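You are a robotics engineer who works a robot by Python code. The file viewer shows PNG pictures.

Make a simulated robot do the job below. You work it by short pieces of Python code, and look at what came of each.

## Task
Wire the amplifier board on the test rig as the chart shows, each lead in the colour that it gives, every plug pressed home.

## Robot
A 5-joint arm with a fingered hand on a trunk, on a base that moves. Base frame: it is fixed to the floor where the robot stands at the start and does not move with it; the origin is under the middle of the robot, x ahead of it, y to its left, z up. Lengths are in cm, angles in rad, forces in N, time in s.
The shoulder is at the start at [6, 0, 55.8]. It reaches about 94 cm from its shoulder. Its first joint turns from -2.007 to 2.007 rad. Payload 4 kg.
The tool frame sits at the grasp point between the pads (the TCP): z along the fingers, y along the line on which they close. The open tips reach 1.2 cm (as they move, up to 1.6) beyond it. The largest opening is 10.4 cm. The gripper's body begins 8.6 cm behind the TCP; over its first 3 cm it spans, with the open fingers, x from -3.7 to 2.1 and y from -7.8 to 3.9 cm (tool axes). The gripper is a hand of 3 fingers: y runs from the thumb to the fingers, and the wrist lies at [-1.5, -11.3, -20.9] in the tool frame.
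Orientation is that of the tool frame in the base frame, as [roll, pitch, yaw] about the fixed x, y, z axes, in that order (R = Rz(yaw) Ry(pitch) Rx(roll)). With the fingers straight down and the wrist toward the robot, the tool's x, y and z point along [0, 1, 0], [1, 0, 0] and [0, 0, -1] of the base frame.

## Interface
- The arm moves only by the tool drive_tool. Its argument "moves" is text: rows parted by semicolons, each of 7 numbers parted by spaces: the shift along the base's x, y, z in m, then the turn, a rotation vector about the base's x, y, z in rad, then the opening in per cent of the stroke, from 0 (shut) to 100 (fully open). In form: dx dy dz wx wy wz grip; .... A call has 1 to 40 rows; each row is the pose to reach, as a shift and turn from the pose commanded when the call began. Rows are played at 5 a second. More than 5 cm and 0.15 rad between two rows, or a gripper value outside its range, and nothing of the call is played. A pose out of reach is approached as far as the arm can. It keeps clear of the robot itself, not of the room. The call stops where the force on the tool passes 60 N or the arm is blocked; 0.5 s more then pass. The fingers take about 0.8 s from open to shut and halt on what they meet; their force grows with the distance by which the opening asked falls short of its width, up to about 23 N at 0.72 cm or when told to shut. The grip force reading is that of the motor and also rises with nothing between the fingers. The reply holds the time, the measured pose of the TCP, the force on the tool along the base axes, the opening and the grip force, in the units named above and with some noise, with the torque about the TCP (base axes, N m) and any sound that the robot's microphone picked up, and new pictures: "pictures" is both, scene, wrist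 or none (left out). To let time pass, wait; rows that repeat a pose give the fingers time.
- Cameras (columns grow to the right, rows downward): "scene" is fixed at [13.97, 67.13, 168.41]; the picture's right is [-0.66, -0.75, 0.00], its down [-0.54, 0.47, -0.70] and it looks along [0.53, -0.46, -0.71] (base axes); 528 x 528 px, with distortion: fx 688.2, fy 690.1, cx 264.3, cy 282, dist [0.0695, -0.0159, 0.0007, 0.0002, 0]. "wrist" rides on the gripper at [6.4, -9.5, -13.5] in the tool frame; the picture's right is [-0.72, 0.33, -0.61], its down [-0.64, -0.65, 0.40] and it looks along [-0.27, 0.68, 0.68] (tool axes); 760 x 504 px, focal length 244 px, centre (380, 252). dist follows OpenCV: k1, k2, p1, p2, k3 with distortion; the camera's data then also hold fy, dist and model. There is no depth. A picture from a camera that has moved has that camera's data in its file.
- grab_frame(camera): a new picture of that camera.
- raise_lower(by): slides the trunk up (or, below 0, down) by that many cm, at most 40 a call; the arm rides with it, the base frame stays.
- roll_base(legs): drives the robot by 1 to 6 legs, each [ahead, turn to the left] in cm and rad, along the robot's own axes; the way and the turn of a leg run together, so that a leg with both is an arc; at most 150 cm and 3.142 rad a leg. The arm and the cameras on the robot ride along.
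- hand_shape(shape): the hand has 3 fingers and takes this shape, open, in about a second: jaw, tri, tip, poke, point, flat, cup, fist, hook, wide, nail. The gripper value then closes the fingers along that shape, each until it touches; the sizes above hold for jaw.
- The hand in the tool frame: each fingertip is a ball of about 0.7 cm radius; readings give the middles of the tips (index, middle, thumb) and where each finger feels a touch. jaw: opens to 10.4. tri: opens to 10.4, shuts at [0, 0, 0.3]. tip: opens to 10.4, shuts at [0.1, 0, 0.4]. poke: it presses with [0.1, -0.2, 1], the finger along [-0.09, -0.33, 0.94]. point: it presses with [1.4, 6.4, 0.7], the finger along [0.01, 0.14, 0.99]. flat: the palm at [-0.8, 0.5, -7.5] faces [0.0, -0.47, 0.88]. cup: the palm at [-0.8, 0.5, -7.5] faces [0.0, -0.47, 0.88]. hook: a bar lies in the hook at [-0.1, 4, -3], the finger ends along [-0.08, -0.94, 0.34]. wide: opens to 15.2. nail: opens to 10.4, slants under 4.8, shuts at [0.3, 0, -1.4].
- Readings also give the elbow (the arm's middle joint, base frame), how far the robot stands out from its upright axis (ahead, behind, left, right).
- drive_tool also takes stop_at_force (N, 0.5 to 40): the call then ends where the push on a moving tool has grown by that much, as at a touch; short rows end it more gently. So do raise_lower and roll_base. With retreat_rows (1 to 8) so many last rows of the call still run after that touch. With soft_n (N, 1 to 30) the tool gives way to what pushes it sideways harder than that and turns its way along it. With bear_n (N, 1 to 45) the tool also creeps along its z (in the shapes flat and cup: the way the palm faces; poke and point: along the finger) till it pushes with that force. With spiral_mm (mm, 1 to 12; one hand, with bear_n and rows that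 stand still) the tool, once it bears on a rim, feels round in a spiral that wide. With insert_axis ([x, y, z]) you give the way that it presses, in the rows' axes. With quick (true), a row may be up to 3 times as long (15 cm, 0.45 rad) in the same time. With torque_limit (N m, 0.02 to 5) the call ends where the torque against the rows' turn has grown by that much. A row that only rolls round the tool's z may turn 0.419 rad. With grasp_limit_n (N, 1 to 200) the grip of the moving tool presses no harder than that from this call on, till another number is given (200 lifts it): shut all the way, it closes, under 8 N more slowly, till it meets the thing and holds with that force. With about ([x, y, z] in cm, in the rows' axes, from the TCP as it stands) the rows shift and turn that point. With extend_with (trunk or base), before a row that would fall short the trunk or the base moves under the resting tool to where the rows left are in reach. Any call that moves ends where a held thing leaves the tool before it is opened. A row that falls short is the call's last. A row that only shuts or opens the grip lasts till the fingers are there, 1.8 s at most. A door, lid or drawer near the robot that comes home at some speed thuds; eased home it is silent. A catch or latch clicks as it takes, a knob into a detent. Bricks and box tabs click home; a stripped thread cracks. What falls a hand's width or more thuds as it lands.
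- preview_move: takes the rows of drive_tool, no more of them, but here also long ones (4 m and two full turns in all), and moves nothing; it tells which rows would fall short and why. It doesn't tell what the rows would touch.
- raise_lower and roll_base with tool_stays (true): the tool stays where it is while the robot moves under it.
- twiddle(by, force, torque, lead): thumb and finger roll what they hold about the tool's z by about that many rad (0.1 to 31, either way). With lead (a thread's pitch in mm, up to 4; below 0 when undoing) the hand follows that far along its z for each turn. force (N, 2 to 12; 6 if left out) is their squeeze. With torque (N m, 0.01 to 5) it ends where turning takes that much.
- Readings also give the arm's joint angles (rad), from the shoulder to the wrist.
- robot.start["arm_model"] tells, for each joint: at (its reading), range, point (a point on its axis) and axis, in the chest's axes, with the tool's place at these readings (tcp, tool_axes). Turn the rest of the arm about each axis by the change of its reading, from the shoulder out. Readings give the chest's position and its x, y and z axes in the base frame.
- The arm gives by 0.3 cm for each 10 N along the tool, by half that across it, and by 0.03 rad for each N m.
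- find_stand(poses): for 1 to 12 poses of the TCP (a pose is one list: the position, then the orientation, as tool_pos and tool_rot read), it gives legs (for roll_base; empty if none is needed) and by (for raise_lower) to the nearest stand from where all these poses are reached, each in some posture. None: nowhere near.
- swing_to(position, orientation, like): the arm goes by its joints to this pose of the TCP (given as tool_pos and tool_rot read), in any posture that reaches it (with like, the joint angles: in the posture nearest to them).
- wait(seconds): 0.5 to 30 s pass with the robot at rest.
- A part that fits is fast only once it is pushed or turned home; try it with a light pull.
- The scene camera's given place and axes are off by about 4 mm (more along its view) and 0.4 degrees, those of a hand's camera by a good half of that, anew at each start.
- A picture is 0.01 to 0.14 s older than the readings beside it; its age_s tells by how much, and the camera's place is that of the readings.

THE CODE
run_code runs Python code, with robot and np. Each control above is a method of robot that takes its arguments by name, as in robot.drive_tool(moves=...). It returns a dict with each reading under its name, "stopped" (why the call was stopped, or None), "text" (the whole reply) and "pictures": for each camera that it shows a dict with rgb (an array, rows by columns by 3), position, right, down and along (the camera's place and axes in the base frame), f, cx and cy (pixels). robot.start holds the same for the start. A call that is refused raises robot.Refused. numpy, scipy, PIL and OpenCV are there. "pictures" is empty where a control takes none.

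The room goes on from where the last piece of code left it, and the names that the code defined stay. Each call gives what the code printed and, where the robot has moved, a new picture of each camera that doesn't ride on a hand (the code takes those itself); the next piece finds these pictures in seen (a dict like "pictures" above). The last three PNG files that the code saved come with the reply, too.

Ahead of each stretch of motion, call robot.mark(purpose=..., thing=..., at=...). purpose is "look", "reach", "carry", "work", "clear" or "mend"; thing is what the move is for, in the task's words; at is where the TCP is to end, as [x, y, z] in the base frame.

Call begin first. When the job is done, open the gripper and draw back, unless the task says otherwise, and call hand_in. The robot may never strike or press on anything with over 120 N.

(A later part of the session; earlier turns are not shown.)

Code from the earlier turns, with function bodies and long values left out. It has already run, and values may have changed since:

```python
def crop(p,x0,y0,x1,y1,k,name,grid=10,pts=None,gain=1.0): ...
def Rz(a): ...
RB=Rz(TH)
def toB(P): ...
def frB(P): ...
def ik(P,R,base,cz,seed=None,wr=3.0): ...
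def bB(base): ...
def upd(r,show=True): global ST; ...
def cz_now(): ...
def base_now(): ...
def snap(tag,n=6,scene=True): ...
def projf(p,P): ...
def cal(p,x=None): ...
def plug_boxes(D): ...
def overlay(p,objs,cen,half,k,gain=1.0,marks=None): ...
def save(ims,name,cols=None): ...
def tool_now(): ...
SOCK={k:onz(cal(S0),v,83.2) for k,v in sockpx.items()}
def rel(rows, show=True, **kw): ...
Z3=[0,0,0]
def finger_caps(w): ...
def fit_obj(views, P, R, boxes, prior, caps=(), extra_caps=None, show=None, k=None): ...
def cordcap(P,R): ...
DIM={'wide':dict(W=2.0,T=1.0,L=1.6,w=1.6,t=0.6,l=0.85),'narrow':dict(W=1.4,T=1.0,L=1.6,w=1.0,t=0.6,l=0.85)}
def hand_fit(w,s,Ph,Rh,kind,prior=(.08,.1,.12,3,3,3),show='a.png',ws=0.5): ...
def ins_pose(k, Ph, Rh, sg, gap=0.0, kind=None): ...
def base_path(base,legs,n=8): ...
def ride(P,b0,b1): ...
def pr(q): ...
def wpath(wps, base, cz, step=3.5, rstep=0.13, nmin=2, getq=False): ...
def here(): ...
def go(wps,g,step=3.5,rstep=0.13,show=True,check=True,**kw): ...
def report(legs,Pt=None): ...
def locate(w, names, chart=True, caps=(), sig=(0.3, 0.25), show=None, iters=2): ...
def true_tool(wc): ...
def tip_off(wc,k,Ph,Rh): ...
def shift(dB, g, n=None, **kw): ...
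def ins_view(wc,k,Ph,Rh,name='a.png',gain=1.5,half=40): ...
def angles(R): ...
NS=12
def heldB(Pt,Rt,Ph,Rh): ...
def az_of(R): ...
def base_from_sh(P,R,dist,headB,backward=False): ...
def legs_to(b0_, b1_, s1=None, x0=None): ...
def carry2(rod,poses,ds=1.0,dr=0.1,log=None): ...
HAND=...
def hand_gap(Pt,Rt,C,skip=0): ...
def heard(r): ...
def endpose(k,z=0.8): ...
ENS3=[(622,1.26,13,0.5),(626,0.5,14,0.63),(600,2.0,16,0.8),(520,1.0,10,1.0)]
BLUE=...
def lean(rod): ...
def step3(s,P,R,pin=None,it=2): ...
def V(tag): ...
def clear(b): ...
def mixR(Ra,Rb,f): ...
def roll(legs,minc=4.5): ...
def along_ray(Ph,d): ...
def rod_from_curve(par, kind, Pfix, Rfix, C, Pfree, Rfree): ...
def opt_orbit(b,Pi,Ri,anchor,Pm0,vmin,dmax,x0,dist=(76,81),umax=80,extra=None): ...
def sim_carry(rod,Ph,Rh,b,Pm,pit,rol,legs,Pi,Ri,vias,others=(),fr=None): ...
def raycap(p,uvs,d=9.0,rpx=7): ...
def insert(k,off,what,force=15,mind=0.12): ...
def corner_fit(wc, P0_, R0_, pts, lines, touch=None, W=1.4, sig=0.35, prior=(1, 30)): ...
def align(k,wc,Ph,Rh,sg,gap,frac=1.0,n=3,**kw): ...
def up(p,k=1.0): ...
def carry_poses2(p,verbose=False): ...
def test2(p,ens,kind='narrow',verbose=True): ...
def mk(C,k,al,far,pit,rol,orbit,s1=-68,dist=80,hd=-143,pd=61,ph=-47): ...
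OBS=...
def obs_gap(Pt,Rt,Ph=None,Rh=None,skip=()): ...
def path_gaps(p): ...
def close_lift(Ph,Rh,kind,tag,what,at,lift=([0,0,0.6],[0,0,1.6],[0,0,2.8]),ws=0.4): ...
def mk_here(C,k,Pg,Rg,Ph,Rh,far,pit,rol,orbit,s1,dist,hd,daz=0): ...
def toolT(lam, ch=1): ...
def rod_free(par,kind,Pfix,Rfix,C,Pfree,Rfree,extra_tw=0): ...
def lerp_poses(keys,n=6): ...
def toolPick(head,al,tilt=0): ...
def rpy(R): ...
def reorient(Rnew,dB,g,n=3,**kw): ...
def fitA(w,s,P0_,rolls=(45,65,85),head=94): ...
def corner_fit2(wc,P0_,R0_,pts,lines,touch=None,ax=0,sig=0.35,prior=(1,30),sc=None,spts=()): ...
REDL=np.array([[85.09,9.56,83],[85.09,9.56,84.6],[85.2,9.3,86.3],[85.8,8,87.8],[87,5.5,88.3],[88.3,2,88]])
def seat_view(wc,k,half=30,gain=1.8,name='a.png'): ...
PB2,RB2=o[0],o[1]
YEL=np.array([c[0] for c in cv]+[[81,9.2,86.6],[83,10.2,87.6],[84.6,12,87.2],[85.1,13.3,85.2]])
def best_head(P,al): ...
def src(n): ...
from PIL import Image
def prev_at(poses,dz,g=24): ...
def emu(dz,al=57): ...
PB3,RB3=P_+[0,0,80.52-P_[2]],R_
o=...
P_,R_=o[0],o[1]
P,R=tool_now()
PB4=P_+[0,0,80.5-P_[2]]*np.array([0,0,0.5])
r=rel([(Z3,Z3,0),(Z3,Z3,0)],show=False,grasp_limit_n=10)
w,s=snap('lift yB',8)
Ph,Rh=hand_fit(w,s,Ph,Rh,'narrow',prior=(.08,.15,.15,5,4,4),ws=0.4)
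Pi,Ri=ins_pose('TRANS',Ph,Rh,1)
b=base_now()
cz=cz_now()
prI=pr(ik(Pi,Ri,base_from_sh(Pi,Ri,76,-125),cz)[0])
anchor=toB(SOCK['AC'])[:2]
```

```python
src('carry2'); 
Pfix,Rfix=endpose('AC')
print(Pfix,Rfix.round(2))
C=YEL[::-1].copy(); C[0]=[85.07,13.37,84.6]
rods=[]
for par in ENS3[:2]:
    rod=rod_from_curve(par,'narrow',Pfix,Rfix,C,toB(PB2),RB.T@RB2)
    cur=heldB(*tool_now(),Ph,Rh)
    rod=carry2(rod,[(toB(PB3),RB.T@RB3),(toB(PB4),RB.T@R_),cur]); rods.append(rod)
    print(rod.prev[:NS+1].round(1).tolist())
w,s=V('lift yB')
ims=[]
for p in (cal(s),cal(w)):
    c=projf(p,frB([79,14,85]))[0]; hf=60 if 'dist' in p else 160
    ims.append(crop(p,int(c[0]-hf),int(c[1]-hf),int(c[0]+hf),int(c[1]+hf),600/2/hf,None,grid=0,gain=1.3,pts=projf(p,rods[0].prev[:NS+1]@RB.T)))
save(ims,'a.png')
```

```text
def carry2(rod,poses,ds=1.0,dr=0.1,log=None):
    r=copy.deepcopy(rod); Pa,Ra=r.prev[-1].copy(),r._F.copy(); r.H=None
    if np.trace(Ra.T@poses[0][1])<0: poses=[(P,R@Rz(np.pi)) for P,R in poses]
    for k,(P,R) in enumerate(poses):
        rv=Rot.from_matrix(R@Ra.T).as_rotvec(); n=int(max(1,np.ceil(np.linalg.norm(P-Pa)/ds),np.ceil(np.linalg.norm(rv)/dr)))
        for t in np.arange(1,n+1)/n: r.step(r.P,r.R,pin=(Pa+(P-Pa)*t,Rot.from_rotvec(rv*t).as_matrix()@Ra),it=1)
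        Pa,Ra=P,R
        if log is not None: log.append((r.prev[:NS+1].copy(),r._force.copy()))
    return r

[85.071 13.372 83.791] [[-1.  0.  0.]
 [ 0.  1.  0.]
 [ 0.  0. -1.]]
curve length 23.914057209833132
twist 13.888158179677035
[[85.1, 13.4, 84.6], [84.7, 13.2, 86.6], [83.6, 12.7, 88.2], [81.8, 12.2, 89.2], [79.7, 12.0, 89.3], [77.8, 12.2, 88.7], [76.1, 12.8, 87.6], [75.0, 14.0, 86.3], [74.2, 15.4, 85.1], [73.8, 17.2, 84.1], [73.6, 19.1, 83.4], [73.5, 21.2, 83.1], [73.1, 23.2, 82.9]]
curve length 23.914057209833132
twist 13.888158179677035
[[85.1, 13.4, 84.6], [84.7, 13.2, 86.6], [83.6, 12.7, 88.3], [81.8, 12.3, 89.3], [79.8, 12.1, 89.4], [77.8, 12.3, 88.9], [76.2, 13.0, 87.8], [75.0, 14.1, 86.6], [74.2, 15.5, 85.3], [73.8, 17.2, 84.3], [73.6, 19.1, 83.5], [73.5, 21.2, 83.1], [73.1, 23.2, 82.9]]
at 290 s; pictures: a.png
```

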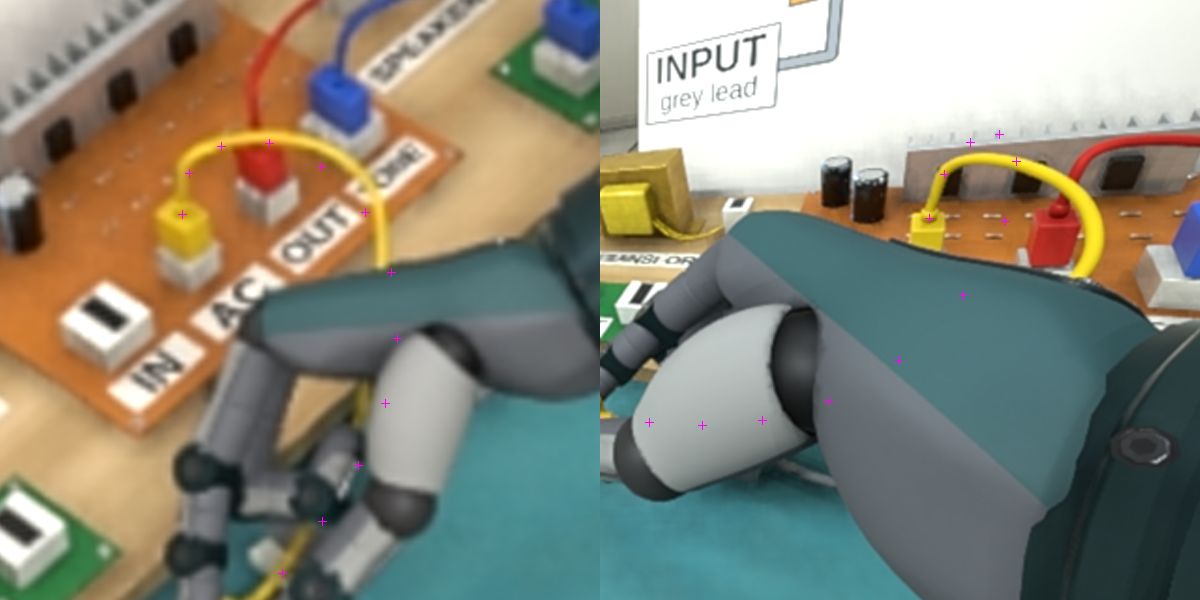

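```python
be=base_from_sh(Pi,Ri,80.5,-123); print(bB(be),clear(be))
legs=legs_to(b,be,-44.3,[-0.71,-56,-0.84]); print(legs)
Pm=np.array([88.3,30.3,89.6])
bp=base_path(b,legs,5); print(np.min([clear(x) for x in bp],0),[toB(ride(frB(Pm),b,x))[:2].round(1).tolist() for x in bp])
for pit,rol in ((2.1,0.9),(2.2,0.2),(2.24,-0.72)):
    print('---',pit,rol)
    r_,log=sim_carry(rods[0],Ph,Rh,b,Pm,pit,rol,legs,Pi,Ri,[([84,26.5,88.5],0.7)],others=(REDL,BLUE))
```

```text
wn (np.float64(0.9), 6) [np.float64(20.1), np.float64(22.7)]
24 [77.4 29.6 88.9] [ 17.  22. -11.] mid [80.5 16.2 90.2] [75.4 22.3 91.3] zmin 86.6 F 32.3 gap own (np.float64(0.9), 5) [np.float64(19.9), np.float64(22.5)]
26 [78.1 29.2 88.8] [ 22.  30. -15.] mid [81.  15.8 90.8] [76.  22.1 92. ] zmin 86.6 F 29.5 gap own (np.float64(0.9), 6) [np.float64(19.4), np.float64(21.8)]
28 [79.4 28.5 88.6] [ 27.  41. -20.] mid [81.7 15.4 91.5] [77.2 21.8 93. ] zmin 86.6 F 28.0 gap own (np.float64(1.1), 5) [np.float64(18.4), np.float64(20.8)]
30 [81.3 27.5 88.4] [ 32.  53. -26.] mid [82.8 14.8 92.1] [79.1 21.4 94. ] zmin 86.6 F 28.5 gap own (np.float64(1.1), 5) [np.float64(17.2), np.float64(19.9)]
32 [83.5 26.3 88. ] [ 38.  65. -30.] mid [84.2 14.4 92.6] [81.6 21.2 94.7] zmin 86.6 F 29.7 gap own (np.float64(1.0), 5) [np.float64(16.0), np.float64(19.3)]
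34 [85.9 25.  87.5] [ 43.  76. -35.] mid [85.8 14.1 92.7] [84.6 21.  95. ] zmin 86.6 F 30.7 gap own (np.float64(0.9), 4) [np.float64(15.1), np.float64(18.4)]
36 [88.5 23.7 86.6] [ 47.  84. -38.] mid [87.1 13.9 92.5] [87.6 20.7 94.7] zmin 86.6 F 31.6 gap own (np.float64(0.7), 5) [np.float64(14.0), np.float64(17.4)]
38 [90.3 22.7 86. ] [-124.   90.  146.] mid [88.  13.7 92.2] [89.7 20.3 94.3] zmin 86.6 F 32.2 gap own (np.float64(0.7), 4) [np.float64(13.2), np.float64(16.7)]
code38:6: RuntimeWarning: invalid value encountered in arcsin
  d=toB(R[:,2]); head=np.arctan2(d[1],d[0]); pitch=-np.arcsin(d[2]); M=(flatR(head)@Rx(pitch)).T@R
39 [90.3 22.7 83.8] [34. nan nan] mid [87.5 14.6 92.2] [89.3 21.5 92.5] zmin 86.6 F 33.3 gap own (np.float64(0.4), 5) [np.float64(13.1), np.float64(16.8)]
--- 2.2 0.2
0 [73.  24.  82.9] [105.   1.  -2.] mid [79.7 12.  89.3] [74.2 15.5 85.1] zmin 83.1 F 25.5 gap own (np.float64(-0.3), 7) [np.float64(9.3), np.float64(8.1)]
2 [75.5 25.  83.9] [107.   9.  -6.] mid [80.3 12.1 90. ] [75.5 16.4 86.3] zmin 84.3 F 31.2 gap own (np.float64(0.5), 7) [np.float64(9.4), np.float64(7.0)]
4 [79.7 26.7 85.4] [111.  21. -12.] mid [81.2 12.7 91. ] [78.  18.6 88.4] zmin 86.3 F 35.2 gap own (np.float64(0.0), 8) [np.float64(9.5), np.float64(7.3)]
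6 [84.1 28.5 87.2] [115.  35. -17.] mid [82.8 13.9 92. ] [82.  21.1 91.1] zmin 86.6 F 34.7 gap own (np.float64(0.6), 8) [np.float64(11.1), np.float64(10.2)]
8 [87.6 29.9 88.5] [119.  46. -20.] mid [85.  15.1 92.4] [86.4 22.7 93.1] zmin 86.6 F 30.4 gap own (np.float64(0.8), 4) [np.float64(13.7), np.float64(13.6)]
10 [88.4 29.3 88.9] [116.  49. -20.] mid [86.2 15.  92.4] [88.2 22.3 94.1] zmin 86.6 F 29.0 gap own (np.float64(0.6), 4) [np.float64(14.3), np.float64(14.7)]
12 [87.6 27.4 88.9] [105.  49. -20.] mid [86.6 13.9 92.6] [87.2 20.9 95. ] zmin 86.6 F 28.7 gap own (np.float64(0.3), 5) [np.float64(14.0), np.float64(14.7)]
14 [86.4 25.7 88.9] [ 94.  49. -20.] mid [86.5 13.  92.6] [85.5 19.5 95.4] zmin 86.6 F 28.9 gap own (np.float64(0.2), 4) [np.float64(14.4), np.float64(14.7)]
16 [85.  24.2 88.9] [ 84.  49. -20.] mid [86.  12.4 92.7] [83.5 18.2 95.4] zmin 86.6 F 29.6 gap own (np.float64(0.3), 4) [np.float64(13.9), np.float64(14.8)]
18 [83.1 24.  88.9] [ 72.  49. -20.] mid [85.1 12.4 92.7] [81.2 17.8 95.1] zmin 86.6 F 29.0 gap own (np.float64(0.5), 5) [np.float64(13.8), np.float64(16.3)]
20 [80.9 25.1 88.9] [ 61.  49. -20.] mid [83.7 13.1 92.6] [79.2 18.5 94.6] zmin 86.6 F 28.0 gap own (np.float64(0.8), 5) [np.float64(14.9), np.float64(17.4)]
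22 [79.  26.6 88.9] [ 49.  49. -20.] mid [82.6 14.1 92.2] [77.7 19.8 94. ] zmin 86.6 F 27.2 gap own (np.float64(1.1), 5) [np.float64(16.8), np.float64(19.2)]
24 [77.5 28.5 88.9] [ 37.  49. -20.] mid [81.8 15.4 91.5] [76.9 21.5 93.4] zmin 86.6 F 28.8 gap own (np.float64(1.3), 5) [np.float64(19.1), np.float64(21.4)]
26 [77.1 29.4 88.9] [ 33.  51. -22.] mid [81.7 16.1 91.2] [77.  22.4 93.2] zmin 86.6 F 30.1 gap own (np.float64(1.3), 0) [np.float64(20.1), np.float64(22.6)]
28 [78.8 28.6 88.8] [ 38.  61. -25.] mid [82.7 15.7 91.8] [78.7 22.2 94.1] zmin 86.6 F 28.1 gap own (np.float64(1.3), 5) [np.float64(19.0), np.float64(21.8)]
30 [82.2 26.9 88.3] [ 44.  72. -30.] mid [84.5 15.  92.5] [81.9 21.7 95.1] zmin 86.6 F 28.7 gap own (np.float64(1.1), 5) [np.float64(16.8), np.float64(20.0)]
32 [86.5 24.7 87.3] [ 49.  83. -35.] mid [86.7 14.3 92.5] [86.2 21.1 95.1] zmin 86.6 F 30.3 gap own (np.float64(0.9), 4) [np.float64(15.0), np.float64(18.3)]
34 [90.3 22.7 86. ] [-124.   90.  146.] mid [88.1 13.8 92.1] [89.9 20.3 94.3] zmin 86.6 F 31.8 gap own (np.float64(0.7), 4) [np.float64(13.2), np.float64(16.7)]
35 [90.3 22.7 83.8] [34. nan nan] mid [87.6 14.6 92.2] [89.3 21.5 92.5] zmin 86.6 F 33.2 gap own (np.float64(0.4), 5) [np.float64(13.1), np.float64(16.8)]
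--- 2.24 -0.72
0 [73.  24.  82.9] [105.   1.  -2.] mid [79.7 12.  89.3] [74.2 15.5 85.1] zmin 83.1 F 25.5 gap own (np.float64(-0.3), 7) [np.float64(9.3), np.float64(8.1)]
2 [74.  24.4 83.3] [107.   6.  -5.] mid [80.  12.  89.7] [74.8 15.8 85.7] zmin 83.6 F 29.1 gap own (np.float64(0.3), 7) [np.float64(9.4), np.float64(7.6)]
4 [75.6 25.  83.9] [110.  15. -11.] mid [80.5 12.1 90.3] [75.7 16.5 86.7] zmin 84.5 F 31.7 gap own (np.float64(0.6), 4) [np.float64(10.2), np.float64(7.2)]
6 [77.6 25.7 84.6] [114.  26. -16.] mid [81.2 12.4 91. ] [77.  17.6 88.2] zmin 85.7 F 34.5 gap own (np.float64(0.6), 8) [np.float64(10.2), np.float64(7.5)]
8 [79.8 26.6 85.5] [118.  38. -22.] mid [82.2 13.  91.8] [78.8 19.1 90. ] zmin 86.6 F 35.6 gap own (np.float64(0.6), 5) [np.float64(10.8), np.float64(8.7)]
10 [82.1 27.5 86.4] [122.  52. -28.] mid [83.6 13.9 92.4] [81.3 20.8 92. ] zmin 86.6 F 34.4 gap own (np.float64(0.5), 4) [np.float64(12.0), np.float64(10.6)]
12 [84.3 28.4 87.3] [126.  64. -33.] mid [85.3 14.9 92.5] [84.4 22.4 93.6] zmin 86.6 F 31.6 gap own (np.float64(0.5), 5) [np.float64(13.6), np.float64(12.7)]
14 [86.3 29.2 88.1] [129.  75. -38.] mid [86.8 16.1 92. ] [87.5 23.5 94.3] zmin 86.6 F 28.7 gap own (np.float64(0.9), 4) [np.float64(15.1), np.float64(14.6)]
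16 [87.9 29.9 88.7] [131.  84. -42.] mid [87.4 17.  91.3] [89.4 24.2 94.2] zmin 86.6 F 29.1 gap own (np.float64(1.2), 5) [np.float64(16.2), np.float64(16.2)]
18 [88.9 30.4 89.2] [  15.   90. -163.] mid [87.6 17.5 90.8] [90.3 24.4 94. ] zmin 86.6 F 31.1 gap own (np.float64(1.4), 5) [np.float64(16.8), np.float64(16.6)]
20 [88.3 28.3 89.2] [   4.   90. -163.] mid [88.1 16.7 91.1] [90.7 23.4 94.7] zmin 86.6 F 26.2 gap own (np.float64(1.4), 4) [np.float64(15.5), np.float64(17.3)]
22 [87.3 26.5 89.2] [  -7.   90. -163.] mid [88.5 16.  91.3] [90.3 22.4 95.3] zmin 86.6 F 25.4 gap own (np.float64(1.3), 5) [np.float64(14.5), np.float64(17.3)]
24 [86.  24.8 89.2] [ -17.   90. -163.] mid [88.7 15.5 91.5] [89.2 21.6 95.8] zmin 86.6 F 25.4 gap own (np.float64(1.2), 4) [np.float64(13.8), np.float64(16.7)]
26 [84.4 23.4 89.2] [ -28.   90. -163.] mid [88.4 15.1 91.7] [87.6 20.8 96.2] zmin 86.6 F 25.8 gap own (np.float64(1.1), 4) [np.float64(12.9), np.float64(15.9)]
28 [82.1 24.2 89.2] [ -40.   90. -163.] mid [87.3 15.4 92.1] [85.2 21.3 96.3] zmin 86.6 F 26.4 gap own (np.float64(1.1), 5) [np.float64(14.5), np.float64(17.4)]
30 [80.1 25.5 89.2] [ -51.   90. -163.] mid [85.9 15.8 92.3] [83.2 22.  95.9] zmin 86.6 F 26.9 gap own (np.float64(1.3), 5) [np.float64(16.7), np.float64(19.5)]
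32 [78.3 27.2 89.2] [ -63.   90. -163.] mid [84.6 16.4 92.1] [81.5 22.9 95.3] zmin 86.6 F 27.7 gap own (np.float64(1.5), 4) [np.float64(18.8), np.float64(21.7)]
34 [76.9 29.3 89.2] [ -75.   90. -163.] mid [83.5 17.2 91.4] [80.3 24.  94.3] zmin 86.6 F 31.3 gap own (np.float64(1.6), 0) [np.float64(20.8), np.float64(23.7)]
36 [82.  26.9 88.5] [ -74.   90. -163.] mid [85.8 15.8 92.3] [84.2 22.8 95.3] zmin 86.6 F 27.7 gap own (np.float64(1.2), 5) [np.float64(17.3), np.float64(20.5)]
38 [88.5 23.7 86.7] [ -78.   90. -168.] mid [88.  14.2 92.1] [89.  20.9 94.8] zmin 86.6 F 30.0 gap own (np.float64(0.8), 4) [np.float64(13.9), np.float64(17.3)]
40 [90.3 22.7 83.8] [34. nan nan] mid [87.7 14.6 92.1] [89.5 21.5 92.5] zmin 86.6 F 33.0 gap own (np.float64(0.4), 4) [np.float64(13.1), np.float64(16.8)]
at 290 s; pictures: none, as the robot has not moved
```

```python
Pm=np.array([88.7,30.7,90.0]); h=here()
W=[(frB([77.5,25.6,87.6]),h[1]+0.06,0.6),(frB(Pm),prI[0],prI[1])]
ps=wpath([h]+W,b,cz); g=[obs_gap(*x,Ph,Rh) for x in ps]; print(len(ps),{k:round(min(x[k] for x in g),1) for k in g[0]})
print('red',min(hand_gap(*x,REDL) for x in ps),'blue',min(hand_gap(*x,BLUE) for x in ps))
bp=base_path(b,legs,8); g=[obs_gap(ride(ps[-1][0],b,x),Rz(x[2]-b[2])@ps[-1][1],Ph,Rh) for x in bp]; print({k:round(min(x[k] for x in g),1) for k in g[0]},toB(ride(ps[-1][0],b,bp[-1])))
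log=[]; r_=carry2(rods[0],[heldB(*x,Ph,Rh) for x in [tool_now()]+ps],log=log); print([hand_gap(*x,l[0],skip=1) [0] for x,l in zip([tool_now()]+ps,log)])
```

```text
18 {'printer': 5.7, 'label': 8.9, 'trafo': 1.0, 'spare': 12.5, 'caps': 10.6, 'sink': 14.5, 'inputb': 2.6}
red (np.float64(9.4), 7) blue (np.float64(7.5), 8)
{'printer': 5.7, 'label': 8.9, 'trafo': 1.1, 'spare': 11.4, 'caps': 7.0, 'sink': 11.6, 'inputb': 4.3} [77.231 29.483 90.   ]
[np.float64(-0.3), np.float64(0.0), np.float64(0.5), np.float64(0.5), np.float64(0.6), np.float64(0.6), np.float64(0.6), np.float64(0.6), np.float64(0.5), np.float64(0.5), np.float64(0.5), np.float64(0.5), np.float64(0.7), np.float64(0.9), np.float64(1.1), np.float64(1.3), np.float64(1.4), np.float64(1.4), np.float64(1.5)]
at 290 s; pictures: none, as the robot has not moved
```

```python
Pm=np.array([88.7,30.7,90.3]); W=[(frB([77.5,25.6,87.7]),h[1]+0.06,0.6),(frB(Pm),prI[0],prI[1])]
r=go(W,0,show=False); print(ST['width'],ST['gripper_force'],ST.get('touch'),ST['force'],heard(r))
w,s=snap('far yB',6)
Ph2,Rh2=hand_fit(w,None,Ph,Rh,'narrow',prior=(.08,.15,.15,5,4,4))
Image.fromarray(up(w,1.5)).save('b.png')
print(report(legs))
```

```text
rows 18 stopped None off target (bench) [ 0.023 -0.068  0.018] [ 0.173 -0.219  0.046]
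0.92 9.9 [[-0.06, 0.83, 0.43], None, [-0.03, -0.52, 0.26]] [0.3, 1.3, -1.0] []
moved in hand [ 0.031  0.078 -0.028 -0.316 -2.34   4.769] sd [0.059 0.076 0.05  1.483 1.945 2.386] [11.0]
legs [[-44.3, -0.744], [-56.765, -0.816]] end [  29.122   72.893 -123.   ] min clear [ 8.437 20.957  5.221  6.852]
tool path [[88.7, 30.6], [88.2, 28.6], [87.2, 26.8], [86.0, 25.1], [84.5, 23.7], [82.2, 24.6], [80.2, 25.8], [78.5, 27.5], [77.2, 29.5]]
[16.424 76.758 -1.977]
at 296 s; pictures: scene, a.png, b.png
```

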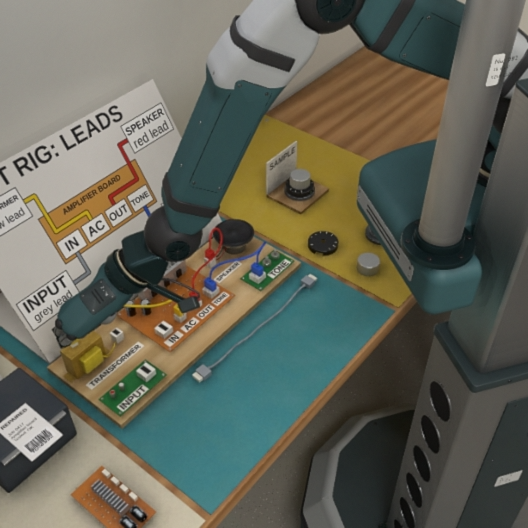

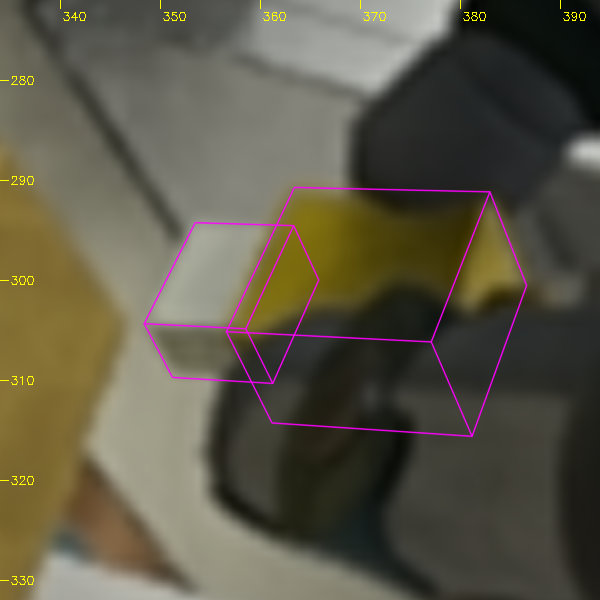

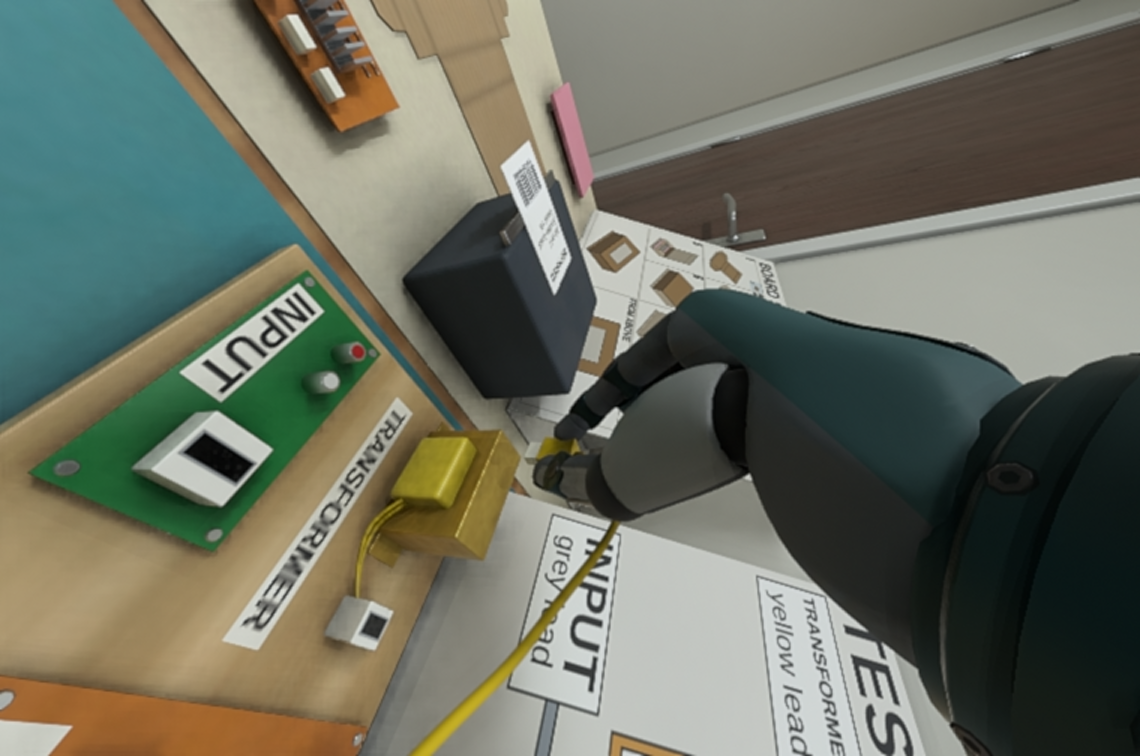

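```python
roll(legs,minc=4)
w,s=snap('left yB',6)
Ph2,Rh2=hand_fit(w,s,Ph,Rh,'narrow',prior=(.08,.15,.15,5,4,4),ws=0.4)
Image.fromarray(up(w,1.5)).save('b.png')
b=base_now(); print(toB(tool_now()[0]),clear(b),ST['force'])
Pi,Ri=ins_pose('TRANS',Ph2,Rh2,1); print(az_of(Ri),ik(Pi,Ri,b,cz_now()))
Pi,Ri=ins_pose('TRANS',Ph,Rh,1); print(az_of(Ri),ik(Pi,Ri,b,cz_now()))
```

```text
None base [  29.932   73.619 -123.579] planned [  29.122   72.893 -123.   ] 0.91 [[0.02, 0.8, 0.36], None, [-0.01, -0.56, 0.3]] []
moved in hand [ 0.006 -0.023  0.029 -7.32  -1.816 -0.085] sd [0.06  0.076 0.049 1.524 2.072 3.28 ] [7.4, 10.7]
[77.77  29.623 90.345] [  7.562 116.512   4.276  98.596] [-0.8, 0.5, 0.4]
(np.float64(-39.19464387917147), np.float64(35.61271401473304)) (array([-1.558,  1.329,  1.054, -0.189, -0.817]), np.float64(6.344296580918929e-05), array([ 2.219, -1.015,  3.151]))
(np.float64(-33.84055838521004), np.float64(38.51586834106116)) (array([-1.553,  1.334,  1.008, -0.099, -0.725]), np.float64(8.953270704542152e-06), array([-0.345,  0.16 , -0.445]))
at 306 s; pictures: scene, a.png, b.png
```

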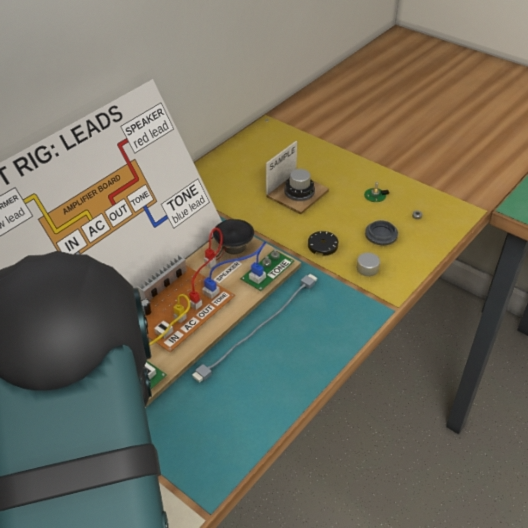

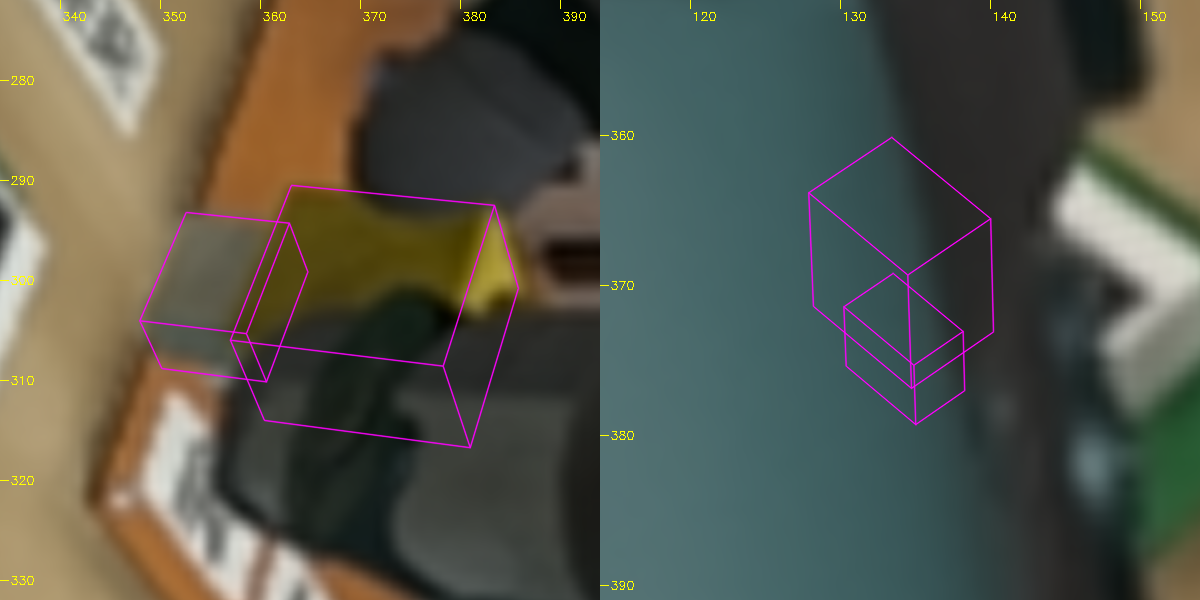

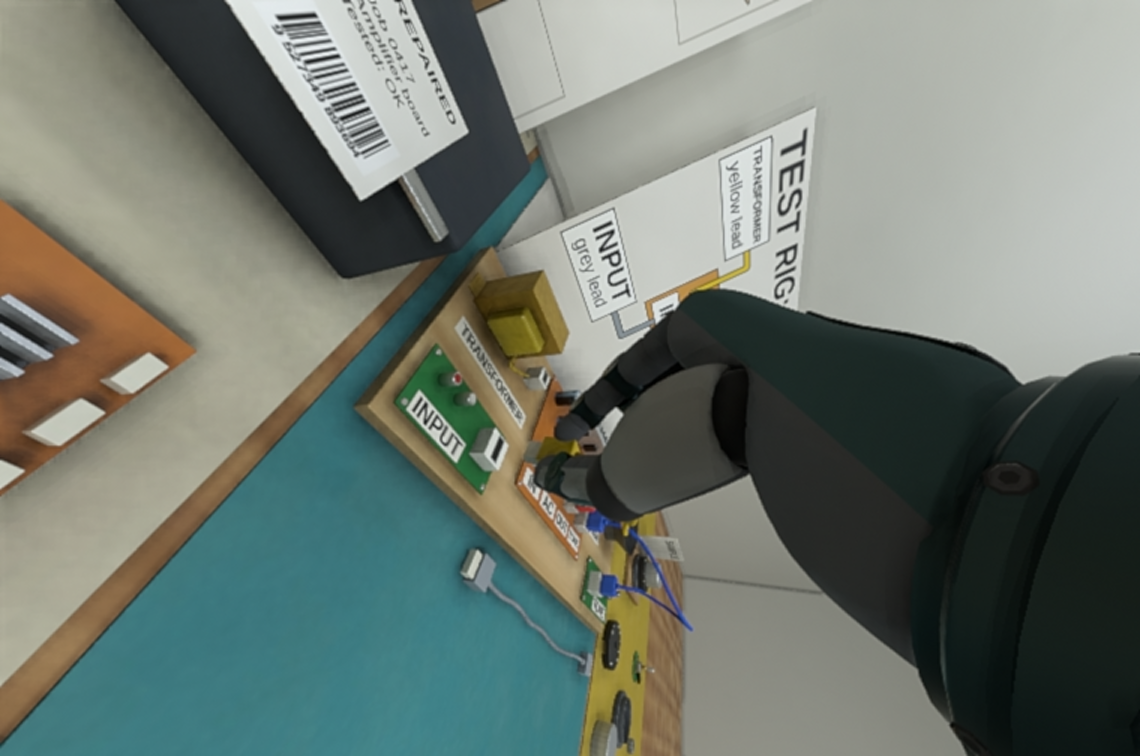

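```python
crop(s,135,265,245,365,9,'b.png',grid=10,gain=1.3)
w0=V('lift yB')[0]; w1=V('far yB')[0]
ims=[crop(x,335,275,395,325,10,None,gain=g) for x,g in ((w0,1.1),(w1,1.6),(w,2.2))]
save(ims,'a.png',cols=2)
```

```text
at 306 s; pictures: b.png, a.png
```

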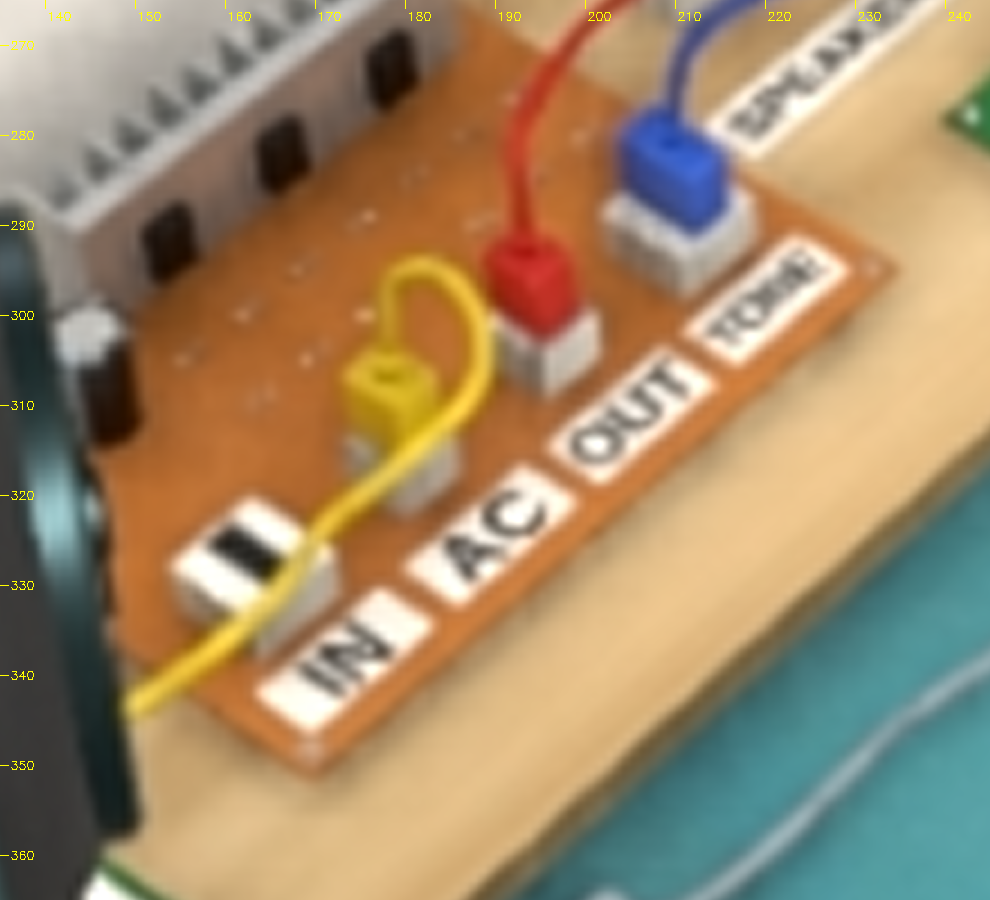

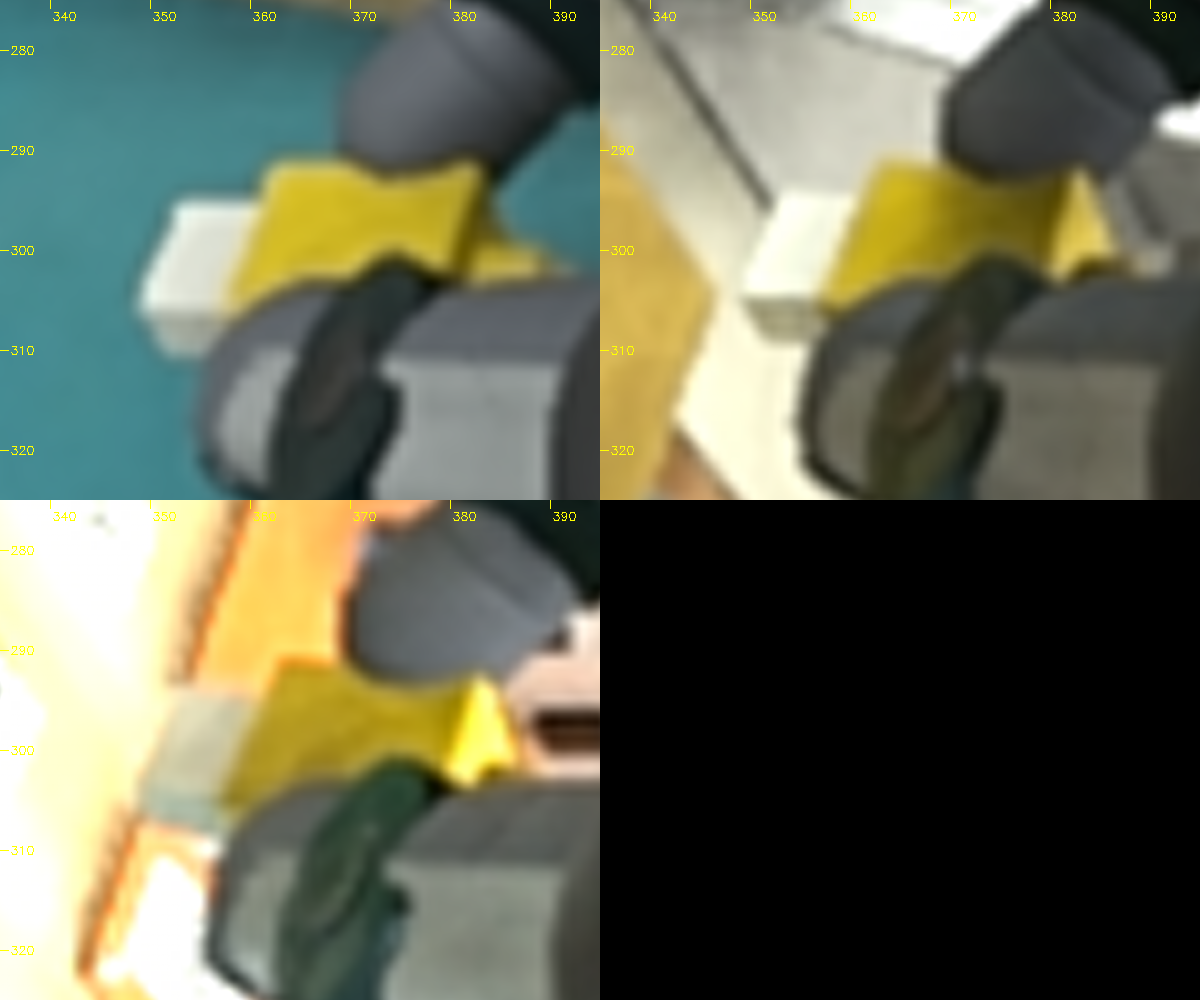

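```python
Ph,Rh=0.5*(Ph+Ph2),mixR(Rh,Rh2,0.8)
cz=cz_now(); Pi,Ri=ins_pose('TRANS',Ph,Rh,1,gap=1.3); qi,e,er=ik(Pi,Ri,b,cz); print(qi,er)
h=here(); W=[(frB([84.5,25.6,89.0]),)+tuple(0.4*np.array(h[1:])+0.6*np.array(pr(qi))),(Pi,)+pr(qi)]
ps=wpath([h]+W,b,cz); g=[obs_gap(*x,Ph,Rh) for x in ps+[(ps[-1][0]-[0,0,2.2],ps[-1][1])]]; print(len(ps),{k:round(min(x[k] for x in g[:-1]),1) for k in g[0]},g[-1])
if min(min(x.values()) for x in g[:-1])>0.8:
    r=go(W,0,show=False); print(ST['width'],ST['gripper_force'],ST.get('touch'),ST['force'],heard(r))
    w,s=snap('hover TRANS',8)
    wc,obs=locate(w,['TRANS','INPUT'],caps=finger_caps(w),show='b.png')
    ins_view(wc,'TRANS',Ph,Rh,gain=1.8); print(tip_off(wc,'TRANS',Ph,Rh))
    Image.fromarray(up(w,1.5)).save('c.png')
```

```text
[-1.557  1.297  1.07  -0.163 -0.798] [ 1.741 -0.799  2.422]
5 {'printer': 5.1, 'label': 5.5, 'trafo': 1.3, 'spare': 10.2, 'caps': 3.3, 'sink': 7.9, 'inputb': 3.3} {'printer': 3.315547382280801, 'label': 3.8756015371363977, 'trafo': 0.15681814699337848, 'spare': 8.241369042715647, 'caps': 3.2188647745866215, 'sink': 7.84669051608427, 'inputb': 3.1166552354103016}
rows 5 stopped None off target (bench) [ 0.042 -0.13   0.019] [-0.068  0.069 -0.016]
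0.91 9.8 [[-0.06, 0.85, 0.44], None, [0.02, -0.57, 0.32]] [-0.9, -0.1, 0.4] []
view shift (bench) [ 0.111  0.022 -0.069] turn [ 0.062 -0.026  0.004] res {'s_TRANS': [0.0, 0.1], 's_INPUT': [0.0, -0.0], 'c_inp': [-0.0, -0.1], 'c_tone': [-0.0, 0.0]}
(array([ 0.203, -0.064,  1.244]), array([ 1.479, -1.014,  2.348]))
at 307 s; pictures: scene, b.png, a.png, c.png
```

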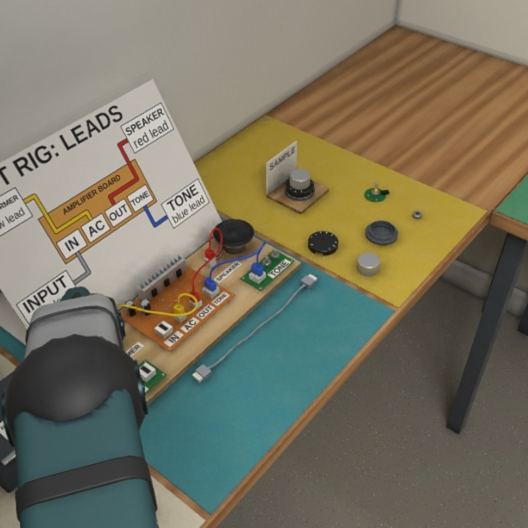

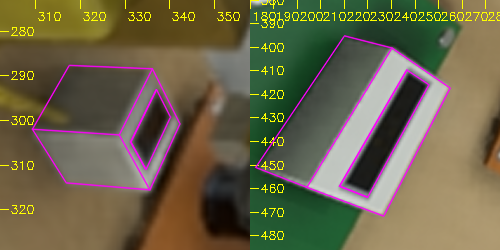

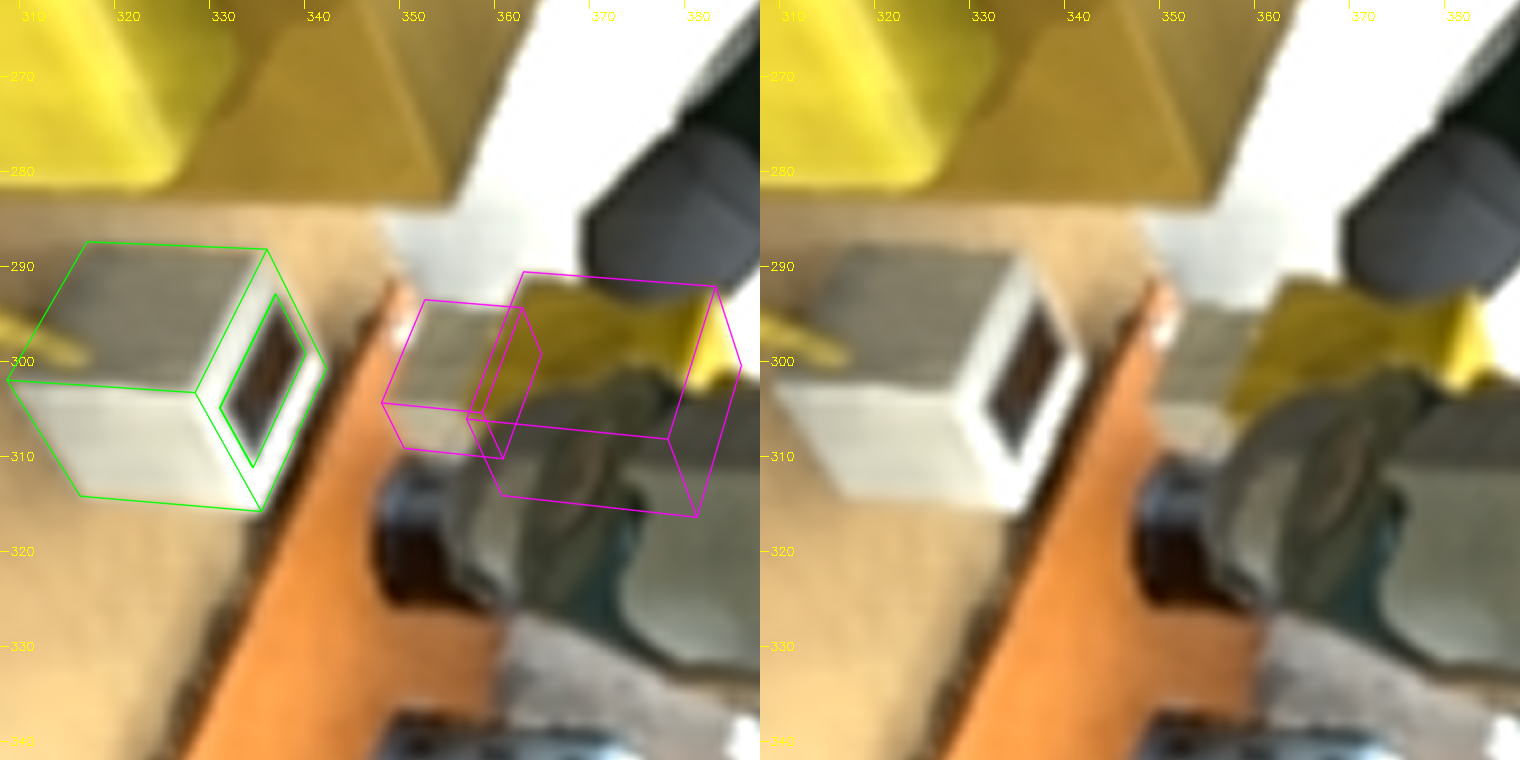

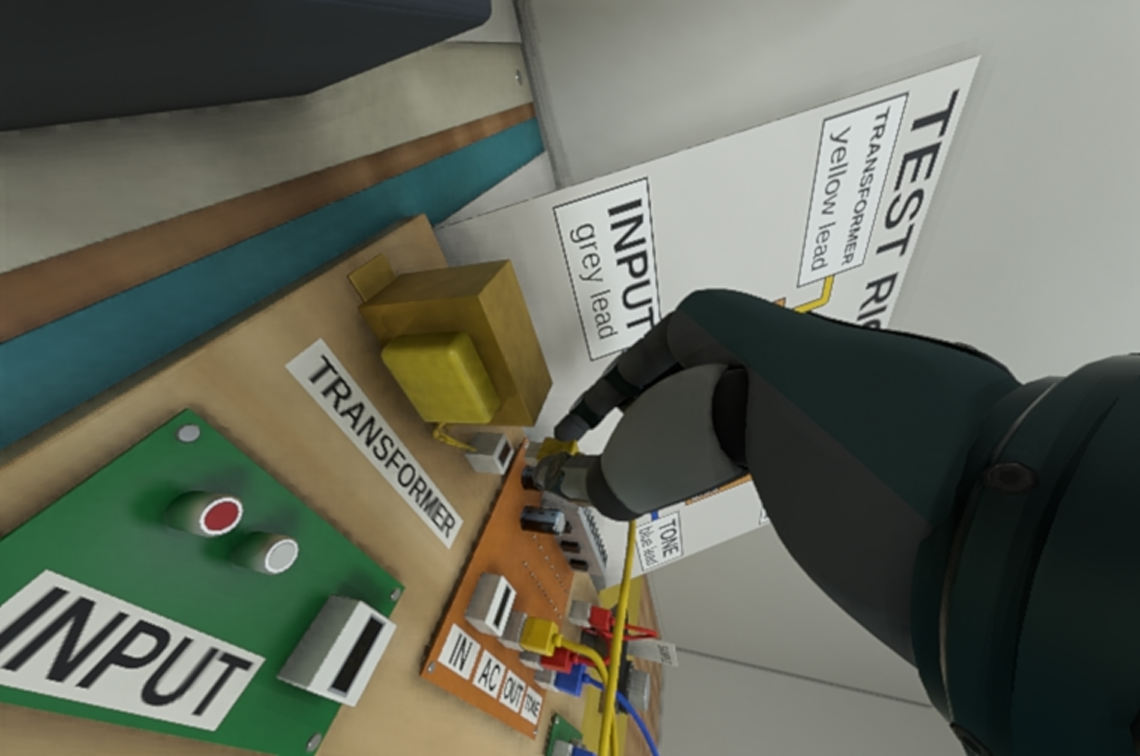

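```python
Pt,Rt=true_tool(wc)
Ph2,Rh2=hand_fit(w,None,Ph,Rh,'narrow',prior=(.06,.12,.12,5,3,3),show='b.png')
print(tip_off(wc,'TRANS',Ph2,Rh2))
Pi0,Ri0=ins_pose('TRANS',Ph2,Rh2,1,gap=-0.85)
lo,hi=[np.array(x) for x in OBS['trafo']]
for i,(a,b_,r_) in enumerate(HAND[:8]):
    pts=np.array([toB(Pi0+Rt@(np.array(a)*(1-t)+np.array(b_)*t)) for t in np.linspace(0,1,21)]); d=np.linalg.norm(np.maximum(0,np.maximum(lo-pts,pts-hi)),axis=1)-r_
    print(i,d.min().round(2),pts[d.argmin()].round(1))
tb=[(frB([90.35,29.2,83.75]),RB,[((0,0,0),(1.35,3.0,2.5))],(0,255,0))]
hp=np.array([Pt+Rt@np.array(x) for a,b_,r_ in HAND[:4] for x in (a,b_)])
save([overlay(wc,tb,frB([90,25,86]),110,4,gain=1.5,marks=hp)],'c.png')
crop(w,340,282,392,320,24,'a.png',grid=2,gain=2.0)
```

```text
moved in hand [-0.004 -0.064  0.024  1.514 -1.2    1.532] sd [0.048 0.061 0.031 1.423 1.533 2.36 ] [13.2]
(array([ 0.246, -0.17 ,  1.218]), array([ 0.003, -2.225,  0.787]))
0 0.4 [92.5 25.2 86.7]
1 1.17 [93.  26.2 88. ]
2 0.36 [86.8 25.1 86.4]
3 0.18 [86.3 25.6 87. ]
4 1.55 [90.  24.5 87.9]
5 1.5 [90.  24.5 87.9]
6 2.15 [92.8 24.7 88.8]
7 2.76 [91.7 27.6 91.3]
at 307 s; pictures: b.png, c.png, a.png
```

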